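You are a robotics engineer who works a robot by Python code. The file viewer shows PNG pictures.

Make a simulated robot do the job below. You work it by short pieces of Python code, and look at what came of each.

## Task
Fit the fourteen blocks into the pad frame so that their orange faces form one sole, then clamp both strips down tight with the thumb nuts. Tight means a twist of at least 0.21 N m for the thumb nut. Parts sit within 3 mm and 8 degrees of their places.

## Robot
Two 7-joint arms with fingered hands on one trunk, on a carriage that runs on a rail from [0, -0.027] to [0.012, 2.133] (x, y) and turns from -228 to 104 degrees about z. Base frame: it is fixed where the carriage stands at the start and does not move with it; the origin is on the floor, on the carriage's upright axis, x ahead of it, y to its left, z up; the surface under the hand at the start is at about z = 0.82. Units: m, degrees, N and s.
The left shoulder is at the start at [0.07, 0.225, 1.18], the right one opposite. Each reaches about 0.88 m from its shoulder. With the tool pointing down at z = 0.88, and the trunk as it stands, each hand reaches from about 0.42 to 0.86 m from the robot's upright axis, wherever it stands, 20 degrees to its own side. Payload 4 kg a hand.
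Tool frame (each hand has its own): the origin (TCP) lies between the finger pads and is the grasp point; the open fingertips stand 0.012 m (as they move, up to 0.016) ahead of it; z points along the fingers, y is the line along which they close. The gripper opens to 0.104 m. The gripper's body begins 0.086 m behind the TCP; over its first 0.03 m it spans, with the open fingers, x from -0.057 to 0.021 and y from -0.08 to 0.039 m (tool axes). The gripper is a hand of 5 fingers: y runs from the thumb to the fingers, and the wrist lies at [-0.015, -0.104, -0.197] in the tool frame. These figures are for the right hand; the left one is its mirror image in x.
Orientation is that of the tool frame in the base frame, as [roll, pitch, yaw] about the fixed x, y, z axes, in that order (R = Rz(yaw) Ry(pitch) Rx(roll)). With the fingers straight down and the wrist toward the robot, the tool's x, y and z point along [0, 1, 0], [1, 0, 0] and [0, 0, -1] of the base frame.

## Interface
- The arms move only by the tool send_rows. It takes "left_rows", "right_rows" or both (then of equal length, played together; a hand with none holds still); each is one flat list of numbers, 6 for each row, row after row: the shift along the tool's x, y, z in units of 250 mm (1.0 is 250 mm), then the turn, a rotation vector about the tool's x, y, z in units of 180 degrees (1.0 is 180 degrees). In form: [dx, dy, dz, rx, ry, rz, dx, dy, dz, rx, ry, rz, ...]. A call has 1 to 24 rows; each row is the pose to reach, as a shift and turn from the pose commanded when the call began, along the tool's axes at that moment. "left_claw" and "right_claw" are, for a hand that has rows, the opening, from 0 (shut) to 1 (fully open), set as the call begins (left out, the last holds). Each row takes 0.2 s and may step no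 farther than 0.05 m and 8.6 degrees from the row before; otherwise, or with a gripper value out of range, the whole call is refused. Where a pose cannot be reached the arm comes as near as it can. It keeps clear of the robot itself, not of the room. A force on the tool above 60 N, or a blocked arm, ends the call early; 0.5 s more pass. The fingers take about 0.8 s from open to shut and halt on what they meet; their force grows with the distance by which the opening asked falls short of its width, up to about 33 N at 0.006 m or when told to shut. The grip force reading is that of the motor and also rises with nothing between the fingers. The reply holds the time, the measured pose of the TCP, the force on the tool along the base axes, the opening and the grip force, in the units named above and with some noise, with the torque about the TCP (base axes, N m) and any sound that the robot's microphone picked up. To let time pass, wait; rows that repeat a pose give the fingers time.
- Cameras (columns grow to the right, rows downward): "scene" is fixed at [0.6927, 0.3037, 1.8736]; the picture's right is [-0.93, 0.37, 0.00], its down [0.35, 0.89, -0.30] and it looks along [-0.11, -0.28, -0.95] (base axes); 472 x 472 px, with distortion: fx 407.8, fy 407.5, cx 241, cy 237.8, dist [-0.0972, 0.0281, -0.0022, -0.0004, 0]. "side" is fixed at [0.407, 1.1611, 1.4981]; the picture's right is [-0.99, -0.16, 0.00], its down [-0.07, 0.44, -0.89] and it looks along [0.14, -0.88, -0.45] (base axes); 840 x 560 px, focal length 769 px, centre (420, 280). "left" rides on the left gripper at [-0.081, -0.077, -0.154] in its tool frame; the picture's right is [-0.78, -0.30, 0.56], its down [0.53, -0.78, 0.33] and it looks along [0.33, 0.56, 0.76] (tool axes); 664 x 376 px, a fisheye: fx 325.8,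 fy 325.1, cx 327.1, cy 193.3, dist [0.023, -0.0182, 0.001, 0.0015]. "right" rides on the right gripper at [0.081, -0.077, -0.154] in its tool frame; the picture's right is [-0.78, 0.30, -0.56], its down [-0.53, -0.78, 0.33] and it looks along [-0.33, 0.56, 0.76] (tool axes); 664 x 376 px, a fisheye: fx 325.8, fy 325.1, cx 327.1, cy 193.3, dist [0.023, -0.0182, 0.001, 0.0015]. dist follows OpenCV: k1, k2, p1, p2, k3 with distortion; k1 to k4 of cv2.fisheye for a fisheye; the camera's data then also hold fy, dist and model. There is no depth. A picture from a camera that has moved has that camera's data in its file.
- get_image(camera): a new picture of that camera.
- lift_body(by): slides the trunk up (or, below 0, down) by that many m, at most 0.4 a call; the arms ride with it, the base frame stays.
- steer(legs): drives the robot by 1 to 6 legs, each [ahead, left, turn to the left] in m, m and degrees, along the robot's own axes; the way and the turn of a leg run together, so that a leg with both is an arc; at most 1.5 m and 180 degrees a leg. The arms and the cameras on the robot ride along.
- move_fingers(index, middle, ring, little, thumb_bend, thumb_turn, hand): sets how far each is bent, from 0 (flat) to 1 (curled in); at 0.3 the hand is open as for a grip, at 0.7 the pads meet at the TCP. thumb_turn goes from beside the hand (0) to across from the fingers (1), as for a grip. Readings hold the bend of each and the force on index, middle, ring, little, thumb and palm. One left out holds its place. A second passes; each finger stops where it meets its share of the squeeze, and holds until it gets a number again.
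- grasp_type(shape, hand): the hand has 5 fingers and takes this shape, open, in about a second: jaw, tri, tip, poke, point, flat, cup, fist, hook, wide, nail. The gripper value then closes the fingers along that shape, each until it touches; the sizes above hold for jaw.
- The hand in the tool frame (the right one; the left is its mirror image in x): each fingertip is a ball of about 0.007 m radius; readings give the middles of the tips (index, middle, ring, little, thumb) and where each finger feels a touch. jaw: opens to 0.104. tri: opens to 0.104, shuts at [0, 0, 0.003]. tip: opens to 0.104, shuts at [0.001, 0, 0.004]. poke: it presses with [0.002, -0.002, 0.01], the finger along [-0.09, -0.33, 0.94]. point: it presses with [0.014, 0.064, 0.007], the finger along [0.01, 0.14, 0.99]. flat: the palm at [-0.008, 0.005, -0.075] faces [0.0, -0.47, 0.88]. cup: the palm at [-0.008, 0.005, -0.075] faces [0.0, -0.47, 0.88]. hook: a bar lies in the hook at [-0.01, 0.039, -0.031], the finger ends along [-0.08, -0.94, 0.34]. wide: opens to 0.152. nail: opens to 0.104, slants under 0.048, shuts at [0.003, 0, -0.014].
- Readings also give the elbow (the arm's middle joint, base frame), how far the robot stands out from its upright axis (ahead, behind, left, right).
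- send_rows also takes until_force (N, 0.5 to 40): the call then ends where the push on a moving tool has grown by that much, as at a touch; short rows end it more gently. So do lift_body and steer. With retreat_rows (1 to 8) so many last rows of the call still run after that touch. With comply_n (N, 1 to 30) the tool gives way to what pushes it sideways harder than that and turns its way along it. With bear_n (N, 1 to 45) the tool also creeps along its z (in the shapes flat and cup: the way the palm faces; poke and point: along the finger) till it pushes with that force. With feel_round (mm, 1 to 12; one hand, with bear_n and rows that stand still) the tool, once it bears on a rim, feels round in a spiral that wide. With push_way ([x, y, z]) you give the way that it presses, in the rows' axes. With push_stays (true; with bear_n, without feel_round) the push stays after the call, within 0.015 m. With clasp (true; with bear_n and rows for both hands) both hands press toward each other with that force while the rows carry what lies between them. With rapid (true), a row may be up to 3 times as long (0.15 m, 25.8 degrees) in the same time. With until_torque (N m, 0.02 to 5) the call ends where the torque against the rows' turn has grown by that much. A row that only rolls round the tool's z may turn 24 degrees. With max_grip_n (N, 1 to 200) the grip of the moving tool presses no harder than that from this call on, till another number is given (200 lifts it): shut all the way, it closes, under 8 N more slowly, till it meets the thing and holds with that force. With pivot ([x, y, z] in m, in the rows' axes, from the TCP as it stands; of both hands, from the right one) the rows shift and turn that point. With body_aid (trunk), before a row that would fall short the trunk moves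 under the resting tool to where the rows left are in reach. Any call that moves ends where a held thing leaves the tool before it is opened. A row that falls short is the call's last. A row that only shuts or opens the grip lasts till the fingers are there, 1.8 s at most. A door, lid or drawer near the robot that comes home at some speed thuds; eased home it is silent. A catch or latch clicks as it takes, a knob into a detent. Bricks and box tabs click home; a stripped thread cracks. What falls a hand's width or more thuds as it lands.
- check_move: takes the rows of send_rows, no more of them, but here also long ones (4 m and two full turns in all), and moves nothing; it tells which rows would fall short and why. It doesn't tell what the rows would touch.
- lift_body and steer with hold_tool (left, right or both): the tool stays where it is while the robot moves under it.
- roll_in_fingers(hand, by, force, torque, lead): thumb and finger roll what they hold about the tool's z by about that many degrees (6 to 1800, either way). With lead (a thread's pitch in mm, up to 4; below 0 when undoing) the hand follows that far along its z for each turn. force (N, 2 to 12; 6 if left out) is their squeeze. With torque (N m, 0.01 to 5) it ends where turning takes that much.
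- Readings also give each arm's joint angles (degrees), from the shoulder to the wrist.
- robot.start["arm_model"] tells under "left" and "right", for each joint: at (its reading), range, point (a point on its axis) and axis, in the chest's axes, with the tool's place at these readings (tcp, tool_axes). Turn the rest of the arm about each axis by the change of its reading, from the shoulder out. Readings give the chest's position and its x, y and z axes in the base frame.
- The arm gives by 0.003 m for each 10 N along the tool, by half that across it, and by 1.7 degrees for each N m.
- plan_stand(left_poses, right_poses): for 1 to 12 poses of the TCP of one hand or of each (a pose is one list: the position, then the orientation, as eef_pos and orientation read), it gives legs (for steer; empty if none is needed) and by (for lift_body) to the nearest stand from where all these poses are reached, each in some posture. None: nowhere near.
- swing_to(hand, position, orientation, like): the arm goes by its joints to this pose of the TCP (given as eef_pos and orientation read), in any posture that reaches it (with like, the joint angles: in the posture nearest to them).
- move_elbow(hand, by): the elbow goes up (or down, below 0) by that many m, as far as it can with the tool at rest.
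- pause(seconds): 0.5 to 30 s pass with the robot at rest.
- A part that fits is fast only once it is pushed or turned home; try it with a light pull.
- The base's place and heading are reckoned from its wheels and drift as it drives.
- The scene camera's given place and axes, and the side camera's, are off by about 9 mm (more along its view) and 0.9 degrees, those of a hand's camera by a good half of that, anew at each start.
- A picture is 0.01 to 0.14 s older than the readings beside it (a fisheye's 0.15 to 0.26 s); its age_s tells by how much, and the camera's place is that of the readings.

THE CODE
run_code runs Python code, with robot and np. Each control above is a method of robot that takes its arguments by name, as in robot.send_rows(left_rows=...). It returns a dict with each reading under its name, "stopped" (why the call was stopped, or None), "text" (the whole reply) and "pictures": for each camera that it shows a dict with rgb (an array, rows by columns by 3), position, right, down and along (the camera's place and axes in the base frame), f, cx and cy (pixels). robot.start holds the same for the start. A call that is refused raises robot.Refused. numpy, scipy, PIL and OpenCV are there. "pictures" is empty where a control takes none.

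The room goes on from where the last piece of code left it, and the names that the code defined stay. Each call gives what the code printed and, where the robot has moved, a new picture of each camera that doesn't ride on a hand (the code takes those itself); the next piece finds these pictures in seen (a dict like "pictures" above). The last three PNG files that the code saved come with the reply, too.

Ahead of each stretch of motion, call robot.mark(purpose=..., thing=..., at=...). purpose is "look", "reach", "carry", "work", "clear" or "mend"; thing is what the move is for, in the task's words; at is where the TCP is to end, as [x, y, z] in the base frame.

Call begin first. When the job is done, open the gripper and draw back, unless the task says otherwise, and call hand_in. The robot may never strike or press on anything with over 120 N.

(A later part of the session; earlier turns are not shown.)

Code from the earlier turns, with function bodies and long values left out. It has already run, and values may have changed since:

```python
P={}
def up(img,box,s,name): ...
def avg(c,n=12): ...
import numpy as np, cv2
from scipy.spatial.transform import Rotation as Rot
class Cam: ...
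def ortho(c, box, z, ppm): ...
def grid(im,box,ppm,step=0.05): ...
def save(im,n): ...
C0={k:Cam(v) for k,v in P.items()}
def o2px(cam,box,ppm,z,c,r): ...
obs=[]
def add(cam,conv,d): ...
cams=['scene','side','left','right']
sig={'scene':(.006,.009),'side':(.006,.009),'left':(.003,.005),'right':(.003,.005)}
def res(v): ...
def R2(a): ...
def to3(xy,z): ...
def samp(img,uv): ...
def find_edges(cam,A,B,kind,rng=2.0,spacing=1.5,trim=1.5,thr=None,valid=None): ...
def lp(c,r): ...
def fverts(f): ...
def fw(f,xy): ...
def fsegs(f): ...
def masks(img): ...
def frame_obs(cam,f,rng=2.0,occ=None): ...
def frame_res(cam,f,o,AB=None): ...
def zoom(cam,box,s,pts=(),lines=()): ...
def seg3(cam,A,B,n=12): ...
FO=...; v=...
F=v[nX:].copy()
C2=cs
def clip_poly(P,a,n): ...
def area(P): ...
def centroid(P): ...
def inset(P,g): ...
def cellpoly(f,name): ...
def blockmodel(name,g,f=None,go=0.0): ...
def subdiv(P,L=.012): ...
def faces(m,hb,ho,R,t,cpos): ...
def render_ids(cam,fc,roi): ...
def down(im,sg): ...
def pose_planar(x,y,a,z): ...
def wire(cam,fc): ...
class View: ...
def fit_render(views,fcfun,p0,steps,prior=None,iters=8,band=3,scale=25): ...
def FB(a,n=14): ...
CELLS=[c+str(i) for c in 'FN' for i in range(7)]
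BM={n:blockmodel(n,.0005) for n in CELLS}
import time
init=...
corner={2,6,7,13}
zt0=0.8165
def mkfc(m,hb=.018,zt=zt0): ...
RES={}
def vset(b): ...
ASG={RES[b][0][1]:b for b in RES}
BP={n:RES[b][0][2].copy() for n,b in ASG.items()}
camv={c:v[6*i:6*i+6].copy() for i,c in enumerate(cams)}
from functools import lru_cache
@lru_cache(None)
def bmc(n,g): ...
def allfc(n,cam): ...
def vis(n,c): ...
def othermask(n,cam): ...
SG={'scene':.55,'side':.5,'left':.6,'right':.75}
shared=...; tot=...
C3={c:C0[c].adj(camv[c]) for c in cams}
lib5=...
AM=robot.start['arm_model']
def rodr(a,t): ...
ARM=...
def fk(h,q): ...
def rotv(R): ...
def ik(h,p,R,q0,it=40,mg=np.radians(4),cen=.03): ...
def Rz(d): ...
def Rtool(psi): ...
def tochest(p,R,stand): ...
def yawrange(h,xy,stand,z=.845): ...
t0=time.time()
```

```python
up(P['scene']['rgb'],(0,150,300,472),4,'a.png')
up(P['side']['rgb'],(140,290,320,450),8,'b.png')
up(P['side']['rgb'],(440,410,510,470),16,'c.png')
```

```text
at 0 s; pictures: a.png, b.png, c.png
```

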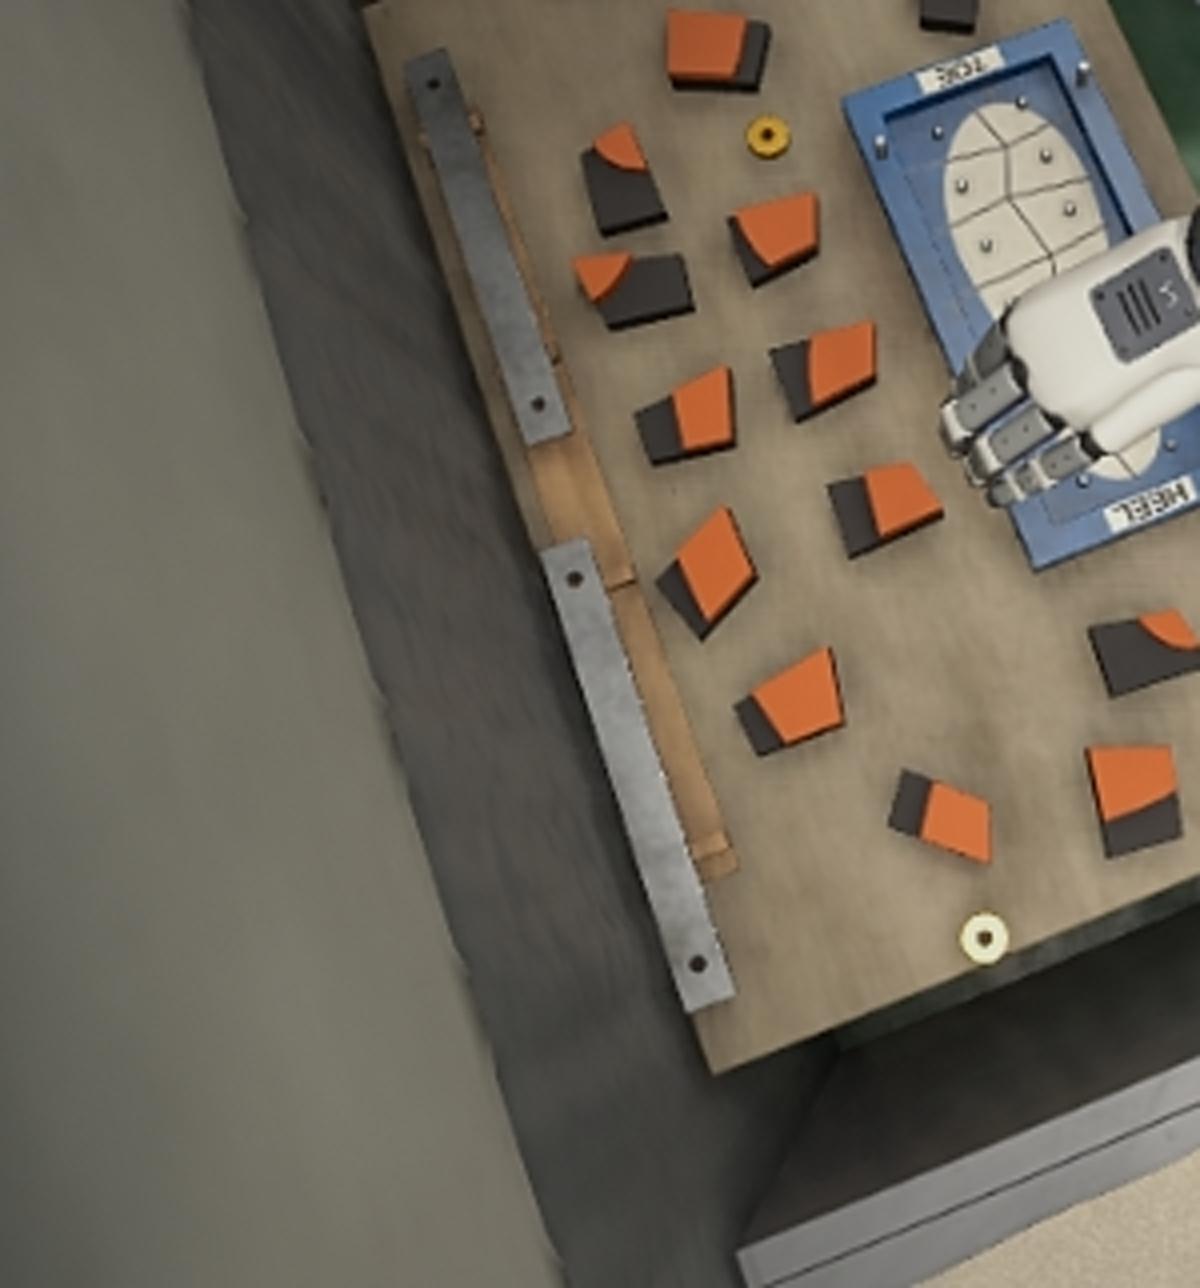

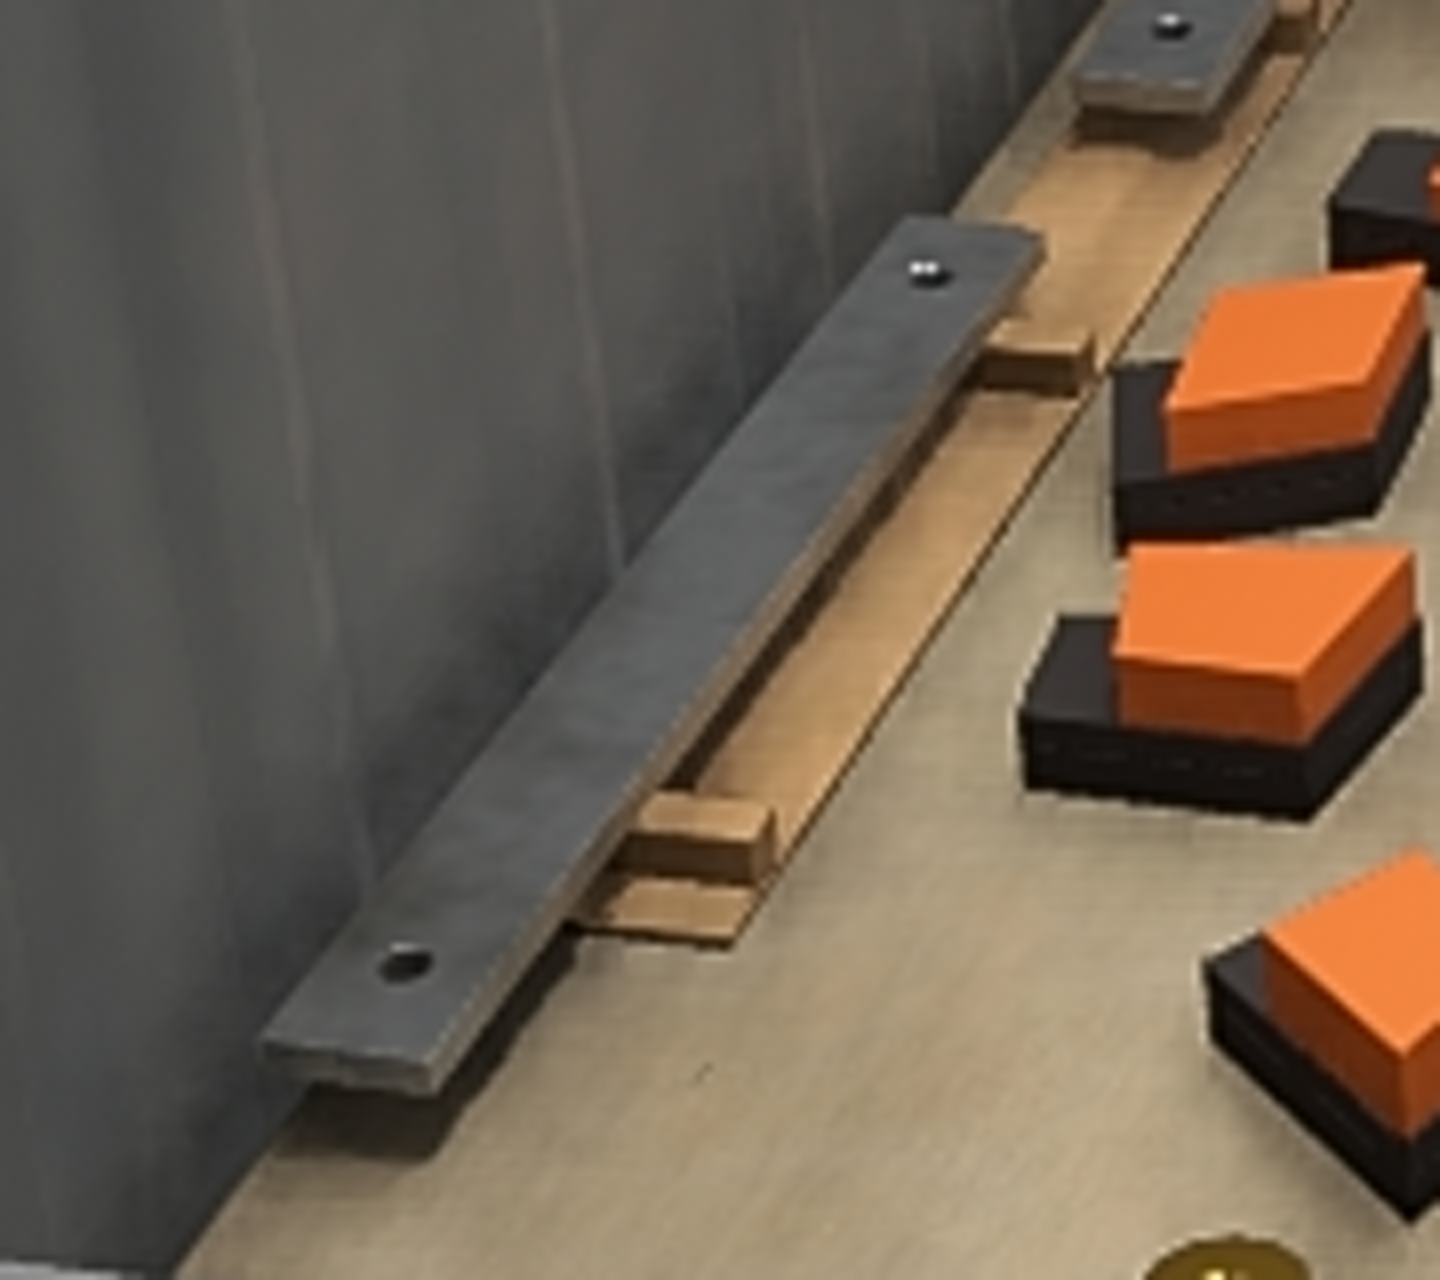

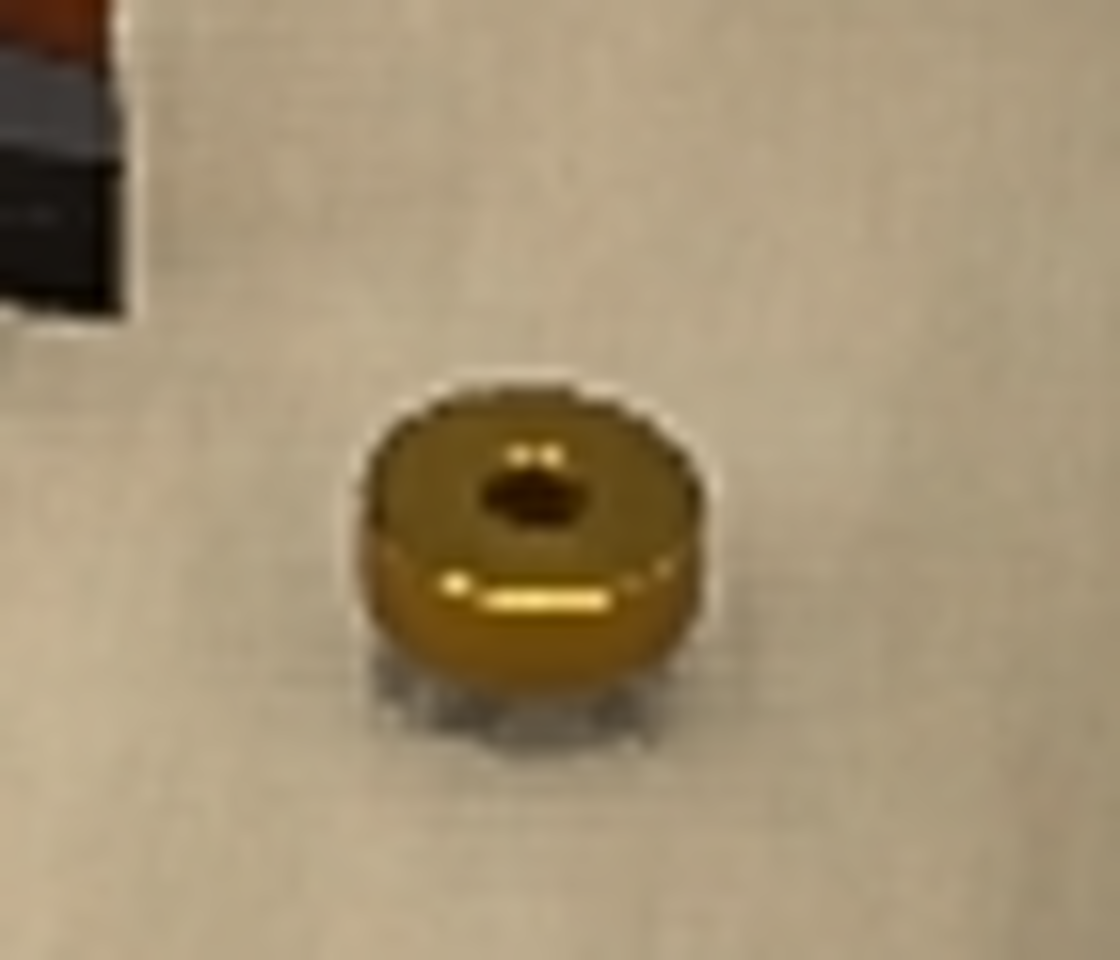

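```python
def plane(cam,uvs):
    d=cam.ray(np.array(uvs,float)); n=np.linalg.svd(d)[2][-1]; return n,n@cam.pos
n1,d1=plane(C3['scene'],[(189/4,150),(308/4,150+450/4),(450/4,150+920/4),(560/4,150+1260/4)])
n2,d2=plane(C3['side'],[(0,250),(188,133),(376,17)])
n3,d3=plane(C3['left'],[(444/2,0),(260/2,190/2),(88/2,520/2)])
n4,d4=plane(C3['right'],[(945/2,0),(1110/2,200/2),(1220/2,430/2)])
for y in (-.2,.2):
    A_=np.array([n1,n2,n3,n4]); b_=np.array([d1,d2,d3,d4])-A_[:,1]*y
    print(y,np.linalg.lstsq(A_[:,[0,2]],b_,rcond=None)[0],np.linalg.solve(A_[:2][:,[0,2]],b_[:2]))
print('floor junction',C3['scene'].back(np.array([838/4,150+1048/4]),0.))
def tri(*cu):
    A=np.zeros((3,3));b=np.zeros(3)
    for cam,uv in cu:
        d=cam.ray(np.array(uv,float)); M=np.eye(3)-np.outer(d,d); A+=M; b+=M@cam.pos
    return np.linalg.solve(A,b)
print('cabinet',tri((C3['scene'],(738/4,150+1252/4)),(C3['side'],(110,445))),tri((C3['scene'],(367,385)),(C3['side'],(479,490))))
print('table corners',C3['scene'].back(np.array([[717/4,150+1075/4],[365/4,150+8/4],[80+1138/4,90+998/4],[80+685/4,90+28/4]]),.816))
for k in ['h1a','h1b','h2a','h2b','nA','nC','nD']:
    print(k,tri(*[(C3[c],uv) for c,kk,uv in obs if kk==k]))
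print('nB',tri((C3['scene'],[uv for c,kk,uv in obs if kk=='nB'][0]),(C3['side'],(440+533/16-.5,410+492/16-.5))))
def fs(c,r): return (390+(c+.5)/8-.5,260+(r+.5)/8-.5)
def fl(c,r): return (410+(c+.5)/6-.5,155+(r+.5)/6-.5)
def fr(c,r): return ((c+.5)/4-.5,(r+.5)/4-.5)
print('studs',tri((C3['side'],fs(215,652)),(C3['left'],fl(239,757))),tri((C3['side'],fs(399,107)),(C3['left'],fl(1175,151)),(C3['right'],fr(413,692))),tri((C3['side'],fs(1036,162)),(C3['right'],fr(154,1101))),C3['side'].back(np.array(fs(969,720)),.867))
```

```text
-0.2 [0.8954 1.1992] [0.8963 1.1973]
0.2 [0.8981 1.1976] [0.898  1.1975]
floor junction [0.9035 0.4802 0.    ]
cabinet [0.8961 0.4813 0.8964] [0.448  0.4821 0.8963]
table corners [[ 0.8876  0.3944  0.816 ]
 [ 0.8861 -0.3834  0.816 ]
 [ 0.3839  0.3922  0.816 ]
 [ 0.3809 -0.3812  0.816 ]]
h1a [0.8728 0.3263 0.8405]
h1b [0.8676 0.0764 0.8412]
h2a [ 0.8535 -0.0426  0.8406]
h2b [ 0.8531 -0.2922  0.8407]
nA [0.706  0.3767 0.8311]
nC [ 0.6472 -0.1716  0.831 ]
nD [ 0.552  -0.314   0.8301]
nB [0.4708 0.312  0.831 ]
studs [0.5805 0.1276 0.8676] [ 0.5802 -0.123   0.8674] [ 0.432  -0.1231  0.8663] [0.4327 0.1255 0.867 ]
at 0 s; pictures: none, as the robot has not moved
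```

```python
for c in ('left','right'):
    L=[robot.get_image(camera=c) for i in range(6)]
    print(L[0].keys(), L[0]['text'][:400])
    for r in L: p=r['pictures'][c]; print(p['position'],p['along'],p['right'],p['age_s'])
def yr(h,xy,stand,z=.84):
    p0=-30 if h=='left' else 30
    q,e=ik(h,*tochest([*xy,z],Rtool(p0),stand),ARM[h]['at'],it=50); ok=[]
    for sgn in (1,-1):
        qq=q.copy(); miss=0
        for psi in range(p0,p0+sgn*211,sgn*15):
            qq,e=ik(h,*tochest([*xy,z],Rtool(psi),stand),qq,it=14)
            if e<.002: ok.append(psi)
            else:
                miss+=1
                if miss>2: break
    return (min(ok),max(ok)) if ok else None
for n in CELLS:
    c=fw(F,BM[n]['c']); s=f"{n} yaw {np.degrees(BP[n][2]):.0f} "
    for h,sts in (('left',[(0,0,1.18),(0,-25,1.22)]),('right',[(0,0,1.18),(0,25,1.22)])):
        for st_ in sts: s+=f" | {h[0]}{st_[1]} {yr(h,BP[n][:2],st_)} -> {yr(h,c,st_)}"
    print(s,flush=True)
```

```text
dict_keys(['stopped', 'text', 'taken', 'pictures']) taken
[0.4898 0.0566 1.2988] [ 0.5553  0.3338 -0.7618] [-0.2966 -0.7762 -0.5562] 0.203
[0.4898 0.0566 1.2988] [ 0.5553  0.3338 -0.7618] [-0.2966 -0.7762 -0.5562] 0.203
[0.4898 0.0566 1.2988] [ 0.5553  0.3338 -0.7618] [-0.2966 -0.7762 -0.5562] 0.203
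[0.4898 0.0566 1.2988] [ 0.5553  0.3338 -0.7618] [-0.2966 -0.7762 -0.5562] 0.203
[0.4898 0.0566 1.2988] [ 0.5553  0.3338 -0.7618] [-0.2966 -0.7762 -0.5562] 0.203
[0.4898 0.0566 1.2988] [ 0.5553  0.3338 -0.7618] [-0.2966 -0.7762 -0.5562] 0.203
dict_keys(['stopped', 'text', 'taken', 'pictures']) taken
[ 0.4631 -0.2335  1.2703] [ 0.5563 -0.333  -0.7614] [ 0.2971 -0.7759  0.5564] 0.213
[ 0.4631 -0.2335  1.2703] [ 0.5563 -0.333  -0.7614] [ 0.2971 -0.7759  0.5564] 0.213
[ 0.4631 -0.2335  1.2703] [ 0.5563 -0.333  -0.7614] [ 0.2971 -0.7759  0.5564] 0.213
[ 0.4631 -0.2335  1.2703] [ 0.5563 -0.333  -0.7614] [ 0.2971 -0.7759  0.5564] 0.213
[ 0.4631 -0.2335  1.2703] [ 0.5563 -0.333  -0.7614] [ 0.2971 -0.7759  0.5564] 0.213
[ 0.4631 -0.2335  1.2703] [ 0.5563 -0.333  -0.7614] [ 0.2971 -0.7759  0.5564] 0.213
F0 yaw -5  | l0 (-195, 105) -> (-210, 105) | l-25 (-210, 105) -> (-225, 75) | r0 (15, 60) -> (-45, 60) | r25 (-75, 75) -> (-180, 75)
F1 yaw 83  | l0 (-165, 135) -> (-210, 90) | l-25 (-180, 120) -> (-240, 75) | r0 None -> (-75, 60) | r25 (-15, 60) -> (-180, 75)
F2 yaw -37  | l0 (-75, 105) -> (-210, 90) | l-25 (-105, 150) -> (-240, 75) | r0 None -> (-120, 60) | r25 (0, 45) -> (-180, 75)
F3 yaw 6  | l0 (-45, 60) -> (-210, 90) | l-25 (-90, 105) -> (-240, 75) | r0 None -> (-180, 60) | r25 (-15, 30) -> (-180, 75)
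F4 yaw 149  | l0 None -> (-195, 105) | l-25 (-105, 30) -> (-240, 75) | r0 (-120, 15) -> (-180, 60) | r25 (-180, 30) -> (-180, 60)
F5 yaw 0  | l0 (-90, 75) -> (-165, 75) | l-25 (-165, 120) -> (-240, 75) | r0 (-60, 30) -> (-180, 45) | r25 (-135, 45) -> (-180, 60)
F6 yaw 173  | l0 None -> (-135, 45) | l-25 (-75, 45) -> (-240, 75) | r0 (-45, 15) -> (-180, 45) | r25 (-90, 30) -> (-180, 45)
N0 yaw 265  | l0 None -> (-225, 75) | l-25 (-75, 30) -> (-240, 60) | r0 (-60, 15) -> (-60, 75) | r25 (-105, 15) -> (-180, 90)
N1 yaw 178  | l0 (-30, 15) -> (-240, 75) | l-25 (-90, 75) -> (-240, 60) | r0 (-15, 15) -> (-180, 75) | r25 (-75, 30) -> (-180, 90)
N2 yaw 176  | l0 (-105, 90) -> (-240, 75) | l-25 (-195, 120) -> (-240, 60) | r0 (-30, 45) -> (-180, 75) | r25 (-90, 60) -> (-180, 90)
N3 yaw 199  | l0 (-30, 30) -> (-240, 75) | l-25 (-75, 90) -> (-240, 60) | r0 None -> (-180, 60) | r25 (-30, 30) -> (-180, 75)
N4 yaw 206  | l0 None -> (-240, 75) | l-25 None -> (-240, 60) | r0 (-90, 0) -> (-180, 60) | r25 (-135, 0) -> (-180, 75)
N5 yaw 180  | l0 (-75, 30) -> (-225, 75) | l-25 (-135, 90) -> (-240, 60) | r0 (-90, 30) -> (-180, 60) | r25 (-180, 45) -> (-180, 60)
N6 yaw 241  | l0 (-120, 0) -> (-180, 60) | l-25 (-225, 75) -> (-240, 60) | r0 (-180, 45) -> (-180, 60) | r25 (-180, 120) -> (-180, 120)
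at 0 s; pictures: none, as the robot has not moved
```

```python
def pose6(p,R): return [float(x) for x in p]+[float(x) for x in Rot.from_matrix(R).as_euler('xyz',degrees=True)]
def wrap(a): return (a+180)%360-180
plan=dict(F0=-90,F1=-90,F2=0,F3=0,F4=-180,F5=-90,F6=-180,N0=0,N1=-180,N2=-180,N3=-180,N4=-180,N5=-180,N6=-90)
def ppose(n,psi):
    a=wrap(np.degrees(BP[n][2])+psi); a=a-360 if a>130 else a
    return (np.r_[BP[n][:2],.84],a),(np.r_[fw(F,BM[n]['c']),.85],psi)
def slack(h,p,psi,stand):
    q,e=ik(h,*tochest(p,Rtool(-45),stand),ARM[h]['at'],it=25)
    for a in np.linspace(-45,psi,int(abs(psi+45)/25)+2)[1:]: q,e=ik(h,*tochest(p,Rtool(a),stand),q,it=16)
    rg=ARM[h]['rg']; m=np.degrees(np.minimum(q-rg[:,0],rg[:,1]-q)); 
    return (-1 if e>.002 else int(m.min())),int(m.argmin())+1
for st_ in [(0,-30,1.22),(0,-40,1.22),(0,-40,1.3),(0,-50,1.25),(0,-50,1.32),(-.025,-60,1.25),(-.025,-65,1.3)]:
    s=str(st_)
    for n,psi in plan.items():
        a,b=ppose(n,psi); s+=' %s:%d/%d'%(n,slack('left',*a,st_)[0],slack('left',*b,st_)[0])
    print(s,flush=True)
for grp in (['F0','F2','F3','N1','N3','N0'],['N4'],['N4','F4','N6','F6','N0']):
    r=robot.plan_stand(left_poses=[pose6(p,Rtool(a)) for n in grp for p,a in ppose(n,plan[n])]); print(grp,r['text'])
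```

```text
(0, -30, 1.22) F0:26/37 F1:34/35 F2:41/16 F3:61/19 F4:47/19 F5:60/40 F6:53/18 N0:-1/4 N1:53/21 N2:38/22 N3:47/23 N4:-1/24 N5:35/24 N6:10/32
(0, -40, 1.22) F0:21/32 F1:30/21 F2:28/10 F3:56/13 F4:53/21 F5:50/33 F6:52/21 N0:33/-1 N1:55/11 N2:33/23 N3:51/25 N4:-1/26 N5:36/27 N6:14/25
(0, -40, 1.3) F0:50/43 F1:29/33 F2:-1/21 F3:66/23 F4:57/26 F5:48/42 F6:61/25 N0:-1/12 N1:63/32 N2:42/32 N3:58/32 N4:-1/32 N5:43/31 N6:17/34
(0, -50, 1.25) F0:38/35 F1:36/32 F2:15/10 F3:49/11 F4:54/25 F5:28/30 F6:58/25 N0:44/-1 N1:54/34 N2:33/35 N3:58/5 N4:-1/31 N5:40/33 N6:18/22
(0, -50, 1.32) F0:-1/-1 F1:40/16 F2:54/20 F3:59/21 F4:64/32 F5:38/39 F6:65/29 N0:25/14 N1:64/-1 N2:42/-1 N3:64/42 N4:-1/40 N5:47/39 N6:21/31
(-0.025, -60, 1.25) F0:44/-1 F1:43/19 F2:-1/8 F3:21/8 F4:44/42 F5:45/27 F6:53/-1 N0:47/6 N1:50/5 N2:6/32 N3:-1/32 N4:29/33 N5:33/36 N6:21/17
(-0.025, -65, 1.3) F0:-1/-1 F1:-1/-1 F2:44/16 F3:24/15 F4:47/-1 F5:18/13 F6:58/45 N0:47/-1 N1:-1/-1 N2:19/-1 N3:-1/-1 N4:34/-1 N5:38/-1 N6:26/22
['F0', 'F2', 'F3', 'N1', 'N3', 'N0'] legs: [[0.0, 0.0, -60.0]]
by: 0.1
['N4'] legs: [[-0.0002, -0.0275, 0.0], [0.0, 0.0, -90.0]]
by: 0.0
['N4', 'F4', 'N6', 'F6', 'N0'] legs: [[0.0, 0.0, -90.0]]
by: -0.1
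at 0 s; pictures: scene, side
```

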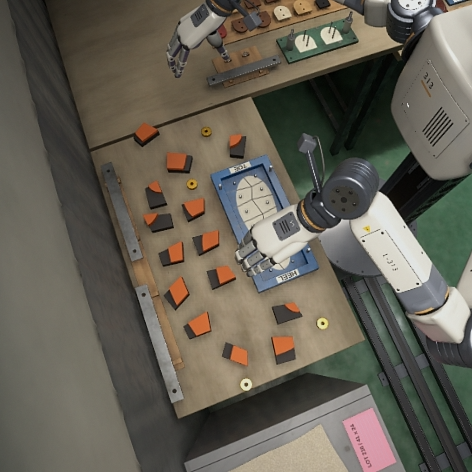

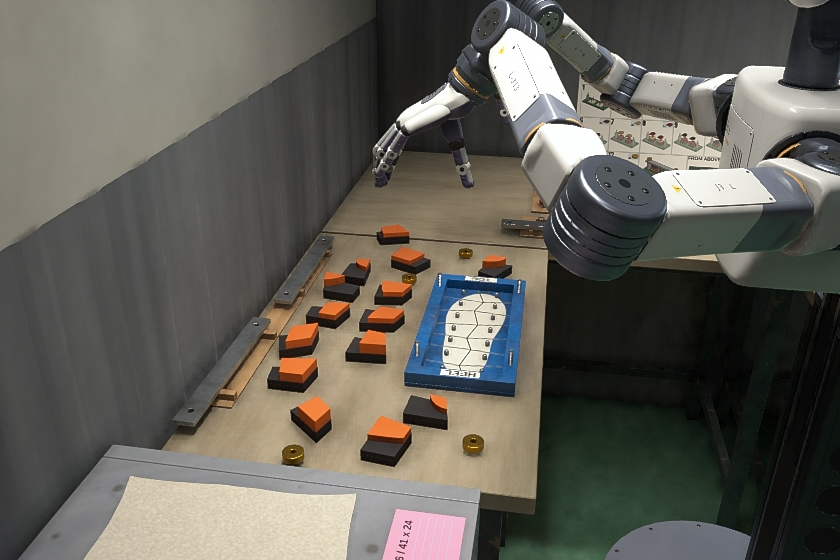

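```python
def rows_from(p0,psi0,poses):
    R0=Rtool(psi0); out=[]
    for p,psi in poses: out+=list(R0.T@(np.asarray(p)-p0)/.25)+[0,0,-(psi-psi0)/180]
    return [float(x) for x in out]
pr0=np.array([.5383,-.3173,1.1147])
for n,pp in (('N4',90),('N0',90),('N6',90),('N0',0),('N4',180)):
    a=wrap(np.degrees(BP[n][2])+pp); A_=np.r_[BP[n][:2],.84]; B_=np.r_[fw(F,BM[n]['c']),.85]
    L=[(A_+[0,0,.06],a),(A_,a),(A_+[0,0,.06],a)]+[(A_+(B_-A_)*t+[0,0,.06],a+(pp-a)*t) for t in np.linspace(0,1,7)[1:]]+[(B_,pp)]
    r=robot.check_move(right_rows=rows_from(pr0,0,L)); print(n,a,pp,r['text'],'\n')
```

```text
N4 -63.60709920793897 90 right hand would fall short: row 8, 9, 10 (row 8: joint 7 at its end (1 is at the shoulder); short by 0.027 m and 10.0 degrees; another posture of the arm reaches the last pose; with body_aid the robot looks for a place from which the rows are in reach)
right fingertips at the last pose, as now bent (base frame): [[0.467, 0.014, 0.847], [0.484, 0.015, 0.846], [0.501, 0.015, 0.85], [0.516, 0.013, 0.869], [0.473, -0.103, 0.848]] 

N0 -5.1585775597261545 90 right hand would fall short: row 8, 9, 10 (row 8: joint 7 at its end (1 is at the shoulder); short by 0.023 m and 7.0 degrees; another posture of the arm reaches the last pose; with body_aid the robot looks for a place from which the rows are in reach)
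right fingertips at the last pose, as now bent (base frame): [[0.469, 0.193, 0.847], [0.486, 0.194, 0.846], [0.503, 0.194, 0.85], [0.518, 0.192, 0.869], [0.475, 0.076, 0.848]] 

N6 -29.009944142061897 90 right hand would fall short: row 8, 9, 10 (row 8: joint 7 at its end (1 is at the shoulder); short by 0.013 m and 15.0 degrees; another posture of the arm reaches the last pose; with body_aid the robot looks for a place from which the rows are in reach)
right fingertips at the last pose, as now bent (base frame): [[0.467, -0.073, 0.847], [0.484, -0.072, 0.846], [0.501, -0.072, 0.85], [0.516, -0.074, 0.869], [0.473, -0.19, 0.848]] 

N0 -95.15857755972621 0 right hand would fall short: row 1, 2, 3, 4 (row 1: the arm is stretched; short by 0.031 m and 9.0 degrees; another posture of the arm reaches the last pose; with body_aid the robot looks for a place from which the rows are in reach)
right fingertips at the last pose, as now bent (base frame): [[0.533, 0.141, 0.847], [0.534, 0.124, 0.846], [0.534, 0.107, 0.85], [0.532, 0.092, 0.869], [0.416, 0.135, 0.848]] 

N4 26.392900792061027 180 right hand would fall short: row 1, 2, 3, 4, 5, 6, 7, 8, 9, 10 (row 1: joint 7 at its end (1 is at the shoulder); short by 0.102 m and 10.0 degrees; another posture of the arm reaches the last pose; with body_aid the robot looks for a place from which the rows are in reach)
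right fingertips at the last pose, as now bent (base frame): [[0.415, -0.05, 0.847], [0.414, -0.033, 0.846], [0.414, -0.016, 0.85], [0.416, -0.001, 0.869], [0.532, -0.044, 0.848]]
at 0 s; pictures: scene, side
```

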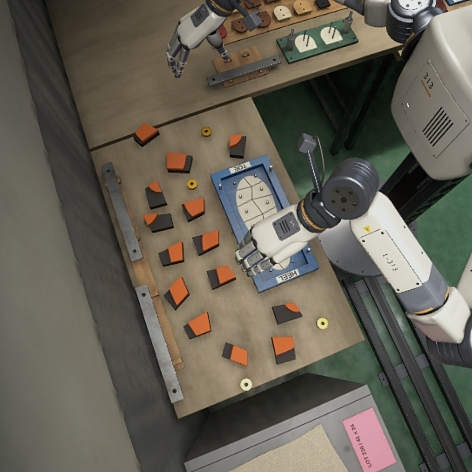

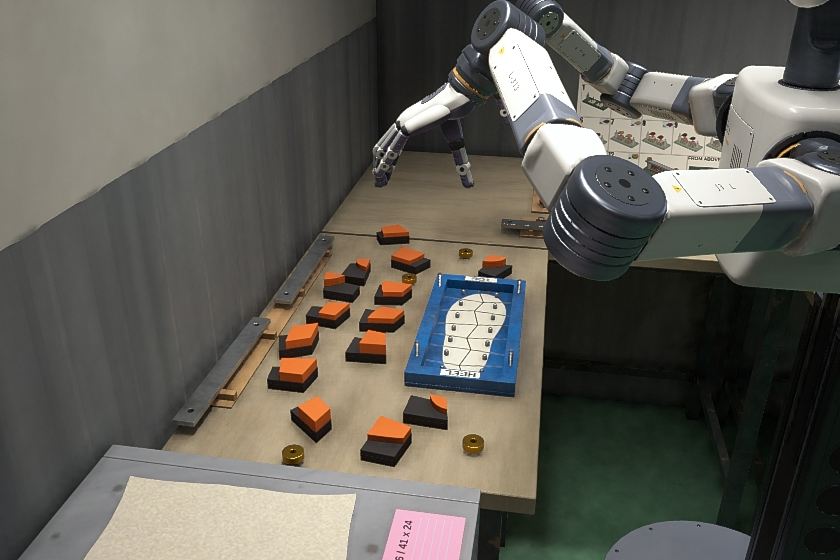

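```python
lib6=r'''
LOG=[]; PICS=[]
class St: pass
S_=St()
def meas(r,h='left'): return np.array(r[h+'_eef_pos'],float),Rot.from_euler('xyz',r[h+'_orientation'],degrees=True).as_matrix()
def psi_of(R): return np.degrees(np.arctan2(R[1,1],R[0,1]))
def brief(r,tips=False):
    h='left'
    print('t',r['clock'],'stop',r['stopped'],'pos',r[h+'_eef_pos'],'ori',r[h+'_orientation'],'F',r[h+'_contact_force'],'gap',r[h+'_finger_gap'],'grip',r[h+'_grasp_force'],'ff',r[h+'_finger forces'],'q',r[h+'_joint angles'])
    if tips: print('   tips',r[h+'_fingertips'],'bend',r[h+'_bend'])
    ex=[l for l in r['text'].split('\n') if l.strip() and not l.startswith(('left_','right_','clock','trunk travel','robot x','stands out','chest'))]
    if ex: print('   ',' | '.join(ex))
def took(r,resync=False):
    LOG.append(r); S_.r=r
    if resync: S_.p,S_.R=meas(r)
    return r
def snap(tag=''):
    p=robot.get_image(camera='left')['pictures']['left']; pm,Rm=meas(S_.r)
    d=dict(tag=tag,cam=Cam(p),pm=pm,Rm=Rm,pc=S_.p.copy(),Rc=S_.R.copy(),tips=np.array(S_.r['left_fingertips']),r=S_.r); PICS.append(d); return d
'''
open('lib6.py','w').write(lib6); exec(lib6)
robot.mark(purpose='reach',thing='block for the third near cell from the heel',at=[0.655,0.103,0.848])
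r=took(robot.steer(legs=[[0,0,-40]],hold_tool='left'),True); print(r['text'])
r=took(robot.lift_body(by=0.08,hold_tool='left'),True); brief(r); print(r['chest position'],r['chest axes'],r['robot x, y, heading'])
r=took(robot.grasp_type(shape='tri',hand='left'),True); brief(r,True)
d=snap('start'); print(d['cam'].pos,d['Rm'].T@(d['cam'].pos-d['pm']))
up(d['cam'].img,(0,0,664,376),2,'a.png')
```

```text
clock: 6.2
left_eef_pos: [0.5674, 0.1357, 1.1448]
left_orientation: [179.9, 0.0, 89.7]
left_contact_force: [0.2, 0.1, 0.1]
left_moment: [0.0, -0.02, 0.0]
left_finger_gap: 0.1034
left_grasp_force: 0.0
left_shape: jaw
left_bend: [0.3, 0.3, 0.3, 0.3, 0.3, 0.97]
left_finger forces: [0.1, 0.0, 0.1, 0.0, 0.0, 0.1]
left_fingertips: [[-0.0059, 0.0582, 0.0038], [0.0112, 0.0584, 0.0037], [0.0281, 0.0597, 0.0], [0.0425, 0.0564, -0.0192], [-0.0002, -0.0585, 0.0024]]
left_joint angles: [94.5, 101.4, -57.4, 130.7, 78.5, -103.6, 61.6]
left_elbow: [0.376, 0.4157, 1.1848]
right_eef_pos: [0.2072, -0.5889, 1.1147]
right_orientation: [180.0, 0.0, 49.9]
right_contact_force: [-0.2, 0.3, -0.7]
right_moment: [0.02, 0.02, 0.01]
right_finger_gap: 0.1036
right_grasp_force: 0.0
right_shape: jaw
right_bend: [0.3, 0.3, 0.3, 0.3, 0.3, 0.97]
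right_finger forces: [0.0, 0.0, 0.0, 0.1, 0.0, 0.0]
right_fingertips: [[0.0058, 0.0578, 0.0029], [-0.011, 0.0593, 0.0034], [-0.0277, 0.0584, -0.0003], [-0.043, 0.0568, -0.0192], [0.0003, -0.0588, 0.0022]]
right_joint angles: [71.9, 61.9, -42.4, 112.1, -112.5, 94.9, -141.1]
right_elbow: [-0.1536, -0.5514, 1.1379]
trunk travel left (down, up): [-0.674, 0.266]
robot x, y, heading: [-0.0023, 0.0013, -40.1]
stands out: [0.614, 1.602, 1.889, 0.598]
chest position: [-0.0002, -0.0001, 1.179]
chest axes: [[0.7651, -0.6439, -0.0001], [0.6439, 0.7651, 0.0], [0.0001, 0.0, 1.0]]
t 8.2 stop None pos [0.5672, 0.1358, 1.1446] ori [179.9, 0.0, 89.7] F [0.3, 0.1, 0.1] gap 0.1034 grip 0.0 ff [0.1, 0.1, 0.0, 0.0, 0.1, 0.1] q [88.7, 109.0, -69.4, 137.2, 70.2, -88.2, 66.2]
[0.0009, -0.0, 1.2571] [[0.7651, -0.6439, 0.0001], [0.6439, 0.7651, 0.0], [-0.0001, 0.0, 1.0]] [-0.0023, 0.0013, -40.1]
t 9.1 stop None pos [0.5674, 0.1357, 1.1448] ori [179.9, 0.0, 89.7] F [0.1, -0.1, -0.1] gap 0.102 grip 0.1 ff [0.1, 0.1, 0.1, 0.0, 0.2, 0.0] q [88.7, 109.0, -69.3, 137.2, 70.2, -88.3, 66.2]
   tips [[-0.0084, 0.059, 0.0036], [0.0096, 0.0585, 0.0039], [0.025, -0.0073, -0.0528], [0.0378, -0.0075, -0.0571], [-0.0001, -0.0596, 0.0014]] bend [0.31, 0.3, 0.94, 0.93, 0.3, 0.97]
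[0.4889 0.0568 1.2999] [-0.0793 -0.0778 -0.1552]
at 9 s; pictures: scene, side, a.png
```

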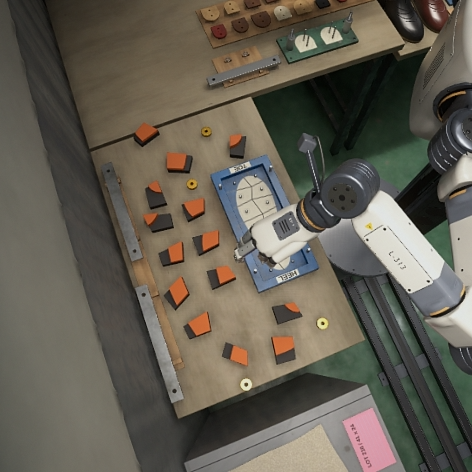

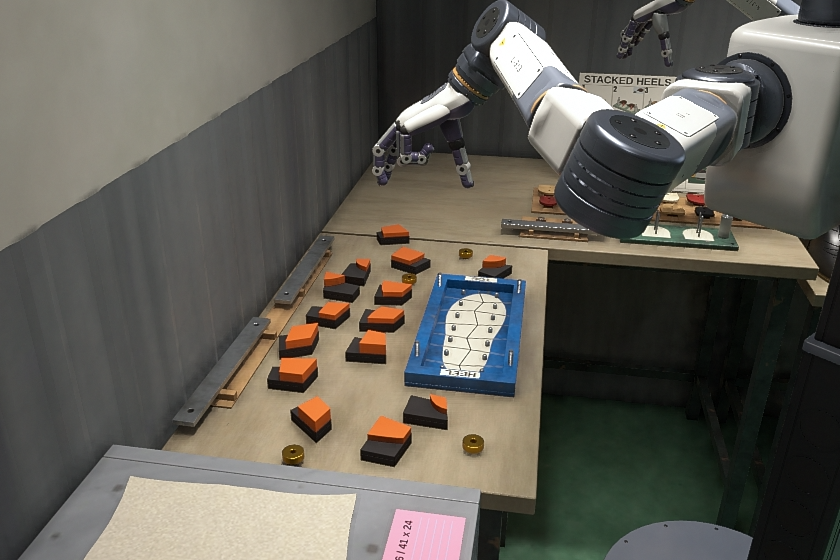

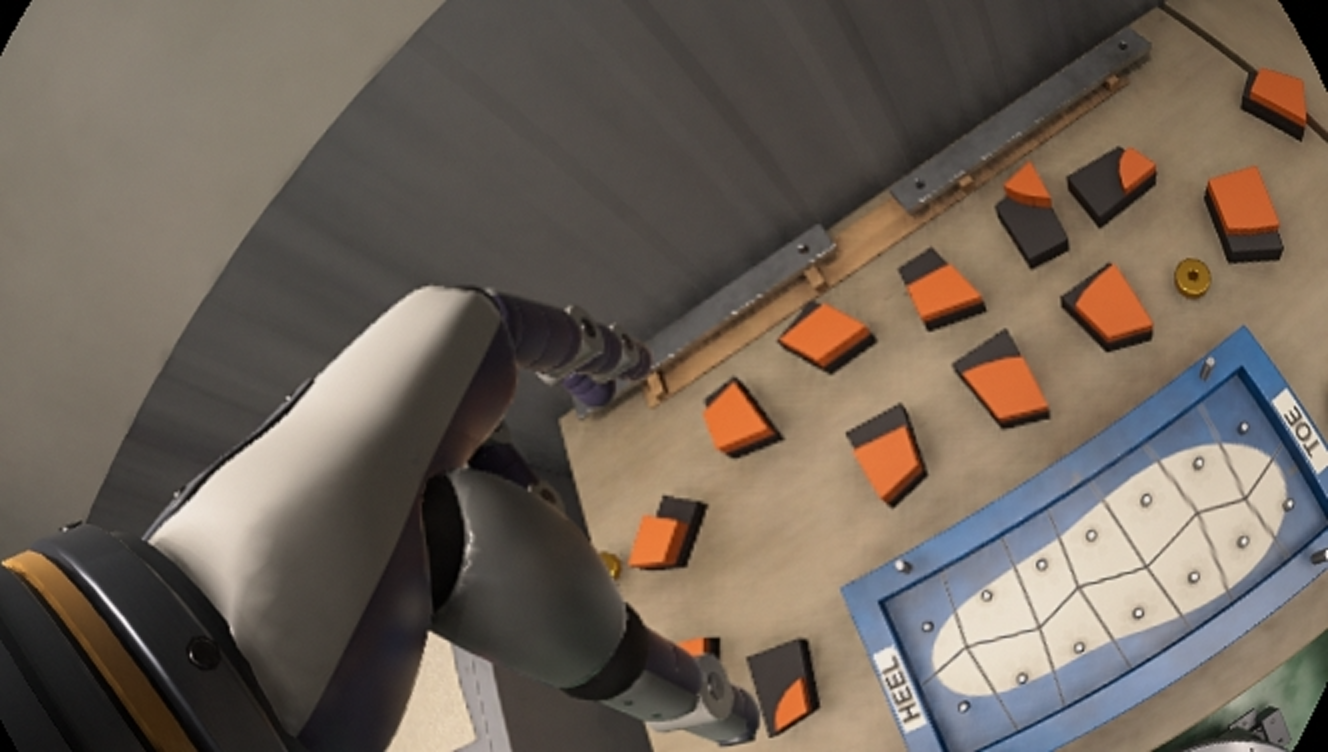

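```python
lib7=r'''
RB=0.007
def sdf(P,q):
    "distance from points q to polygon P (outside), and the outward normal"
    A=P; E=np.roll(P,-1,0)-P; q=np.atleast_2d(q)
    t=np.clip(((q[:,None]-A)*E).sum(-1)/((E*E).sum(-1)+1e-18),0,1); D=q[:,None]-(A+t[...,None]*E); d=np.linalg.norm(D,axis=-1); i=d.argmin(1); j=np.arange(len(q))
    return d[j,i],D[j,i]/d[j,i][:,None]
def cast(P,o,d):
    s=np.arange(.075,0,-.0001); dist,n=sdf(P,o+s[:,None]*d); k=np.where(dist<=RB)[0]
    if len(k)==0: return None,None
    return s[k[0]],n[k[0]]
def com(n):
    m=BM[n]; a,b=area(m['base'])*HB,area(m['org'])*(HO[n]-HB); return (centroid(m['base'])*a+centroid(m['org'])*b)/(a+b)
def grip(n,psi,off=0.,pf='org',pt='org'):
    "tool y along psi (block axes), line shifted by off along the tool's x from the centre of mass"
    m=BM[n]; R=Rtool(psi); ex,ey=R[:2,0],R[:2,1]; o=com(n)+off*ex
    s1,n1=cast(m[pf],o-.0085*ex,ey); s2,n2=cast(m[pf],o+.0085*ex,ey); s3,n3=cast(m[pt],o,-ey)
    if None in (s1,s2,s3): return None
    sf=(s1+s2)/2; c=o+ey*(sf-s3)/2
    ang=lambda v,d: float(np.degrees(np.arctan2(d[0]*v[1]-d[1]*v[0],v@d)))
    return dict(n=n,psi=psi,c=c,w=sf+s3-2*RB,wmax=2*(max(s1,s2)-(sf-s3)/2)-2*RB,balls=np.array([o-.0085*ex+s1*ey,o+.0085*ex+s2*ey,o-s3*ey]),ang=[round(ang(n1,ey)),round(ang(n2,ey)),round(ang(n3,-ey))])
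'''
open('lib7.py','w').write(lib7); exec(lib7)
HB=.018; ZT=.816
HO={n:{'0':.0274,'1':.0274,'2':.0365,'3':.0331,'4':.0272,'5':.0274,'6':.0326}[n[1]] for n in CELLS}
BM={n:blockmodel(n,.001) for n in CELLS}
for n in CELLS:
    print(n,'com',com(n),'c',BM[n]['c'])
    for psi,pf in ((0,'org'),(180,'org'),(-90,'org'),(-90,'base'),(0,'base')):
        g=grip(n,psi,0,pf,pf)
        if g: print('    ',psi,pf,'w %.1f'%(g['w']*1000),g['ang'],g['c'])
stand=(0,-40,1.258); qn=np.radians(S_.r['left_joint angles'])
for n in ('N0','F0','N2','N6','F6'):
    c=np.r_[fw(F,BM[n]['c']),.85]; q,e=ik('left',*tochest(c,Rtool(-30),stand),qn); s=n
    for sg in (1,-1):
        qq=q.copy()
        for a in range(-30,-30+sg*300,sg*10):
            qq,e=ik('left',*tochest(c,Rtool(a),stand),qq,it=25,mg=np.radians(2))
            if e>.002: break
        s+=' lim %d %s'%(a-sg*10,np.degrees(qq).round())
    print(s)
```

```text
F0 com [-0.0009 -0.0001] c [0.0323 0.1331]
     -90 base w 42.9 [-7, -7, 0] [-0.0009  0.0002]
     0 base w 60.9 [0, 0, 16] [ 0.0001 -0.0001]
F1 com [-0.0034 -0.0008] c [0.0319 0.0854]
     0 org w 38.4 [5, 10, -15] [-0.0129 -0.0008]
     180 org w 38.6 [-15, -15, 8] [-0.0128 -0.0008]
     -90 org w 48.7 [-4, -4, -7] [-0.0034  0.0005]
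     -90 base w 48.7 [-4, -4, -7] [-0.0034  0.0005]
     0 base w 63.0 [0, 0, -15] [-0.0006 -0.0008]
F2 com [-0.0041  0.001 ] c [0.0314 0.042 ]
     0 org w 40.5 [3, 1, 17] [-0.0108  0.001 ]
     180 org w 40.4 [17, 17, 1] [-0.0109  0.001 ]
     -90 org w 34.2 [-7, -7, -4] [-0.0041  0.0004]
     -90 base w 34.2 [-7, -7, -4] [-0.0041  0.0004]
     0 base w 62.5 [0, 0, 17] [0.0002 0.001 ]
F3 com [-0.0049 -0.0007] c [0.0306 0.0025]
     0 org w 46.6 [8, 8, -16] [-0.0095 -0.0007]
     180 org w 46.7 [-16, -16, 8] [-0.0095 -0.0007]
     -90 org w 41.0 [4, 4, -7] [-0.0049  0.0005]
     -90 base w 41.0 [4, 4, -7] [-0.0049  0.0005]
     0 base w 65.1 [0, 0, -16] [-0.0003 -0.0007]
F4 com [-0.0026  0.0004] c [ 0.0299 -0.0429]
     0 org w 52.5 [-2, 3, 12] [-0.0077  0.0004]
     180 org w 52.6 [12, 12, 0] [-0.0076  0.0004]
     -90 org w 47.5 [7, 7, 4] [-0.0026 -0.0003]
     -90 base w 47.5 [7, 7, 4] [-0.0026 -0.0003]
     0 base w 66.9 [0, 0, 12] [-0.0005  0.0004]
F5 com [-0.0008 -0.0005] c [ 0.0294 -0.0896]
     0 org w 46.5 [-22, -14, -20] [-0.011  -0.0005]
     180 org w 46.8 [-20, -20, -16] [-0.0108 -0.0005]
     -90 org w 40.5 [-7, 51, 7] [-0.0008  0.0004]
     -90 base w 42.1 [-7, -7, 7] [-0.0008 -0.0004]
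     0 base w 67.7 [0, 0, -20] [-0.0004 -0.0005]
F6 com [-0.0049  0.0027] c [ 0.0298 -0.1338]
     180 org w 22.4 [17, 17, -42] [-0.0223  0.0027]
     -90 base w 42.1 [0, 0, -7] [-0.0049  0.0001]
     0 base w 66.6 [0, 0, 17] [-0.0002  0.0027]
N0 com [ 0.0016 -0.0018] c [-0.0316  0.1326]
     0 org w 25.3 [16, 16, -32] [ 0.0199 -0.0018]
     -90 org w 13.7 [-51, 7, 50] [ 0.0016 -0.0138]
     -90 base w 44.5 [7, 7, 0] [ 0.0016 -0.0001]
     0 base w 63.8 [16, 16, 0] [ 0.0007 -0.0018]
N1 com [0.0049 0.0007] c [-0.032  0.088]
     0 org w 35.9 [-15, -15, -6] [0.0132 0.0007]
     180 org w 35.7 [-8, -3, -15] [0.0133 0.0007]
     -90 org w 42.1 [-7, -7, 7] [ 0.0049 -0.0004]
     -90 base w 42.1 [-7, -7, 7] [ 0.0049 -0.0004]
     0 base w 62.0 [-15, -15, 0] [0.0001 0.0007]
N2 com [ 0.0031 -0.0009] c [-0.0325  0.0448]
     0 org w 37.0 [17, 17, -2] [ 0.0125 -0.0009]
     180 org w 37.1 [-2, -3, 17] [ 0.0124 -0.0009]
     -90 org w 40.8 [7, 7, -7] [ 0.0031 -0.0003]
     -90 base w 40.8 [7, 7, -7] [ 0.0031 -0.0003]
     0 base w 61.3 [17, 17, 0] [ 0.0003 -0.0009]
N3 com [0.003 0.001] c [-0.0333 -0.001 ]
     0 org w 41.6 [-16, -16, -15] [0.0081 0.001 ]
     180 org w 41.7 [-15, -14, -16] [0.0081 0.001 ]
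     -90 org w 44.9 [8, 8, 7] [0.003  0.0004]
     -90 base w 44.9 [8, 8, 7] [0.003  0.0004]
     0 base w 58.5 [-16, -16, 0] [-0.0003  0.001 ]
N4 com [ 0.0031 -0.0006] c [-0.034 -0.046]
     0 org w 50.0 [12, 12, -6] [ 0.0041 -0.0006]
     180 org w 49.8 [-8, -4, 12] [ 0.0042 -0.0006]
     -90 org w 41.0 [-7, -7, 8] [0.0031 0.0004]
     -90 base w 41.0 [-7, -7, 8] [0.0031 0.0004]
     0 base w 57.9 [12, 12, 0] [ 0.0001 -0.0006]
N5 com [-0.0001  0.0012] c [-0.0345 -0.0889]
     0 org w 49.4 [-20, -20, 8] [0.0046 0.0012]
     180 org w 49.1 [5, 14, -20] [0.0047 0.0012]
     -90 org w 41.6 [8, 8, -7] [-0.0001  0.0004]
     -90 base w 41.6 [8, 8, -7] [-0.0001  0.0004]
     0 base w 57.7 [-20, -20, 0] [0.0005 0.0012]
N6 com [0.0035 0.0015] c [-0.0342 -0.1332]
     0 org w 30.9 [7, 17, 41] [0.0136 0.0015]
     180 org w 29.6 [30, 49, 17] [0.0143 0.0015]
     -90 org w 23.9 [-43, -23, 8] [0.0035 0.0106]
     -90 base w 44.1 [0, 0, 8] [0.0035 0.0005]
     0 base w 57.8 [17, 17, 0] [0.0002 0.0015]
N0 lim 80 [   1.   68.  -32.  123.   50. -113.  170.] lim -310 [  41.   81.  -91.  136. -154.   95.  -30.]
F0 lim 90 [  15.   67.  -39.  109.   57. -113.  170.] lim -310 [  44.   82.  -87.  127. -150.   88.  -40.]
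N2 lim 60 [  42.   61.  -76.  122.   50. -113.  170.] lim -290 [  96.   45. -145.  126.   64.  -85. -170.]
N6 lim 50 [  64.   32.  -94.  100.   60. -113.  170.] lim -280 [  90.   23. -128.   99.   86.  -89. -170.]
F6 lim 70 [  63.   32.  -86.   83.   64. -113.  170.] lim -250 [  77.   30. -107.   78.   90. -101. -169.]
at 9 s; pictures: none, as the robot has not moved
```

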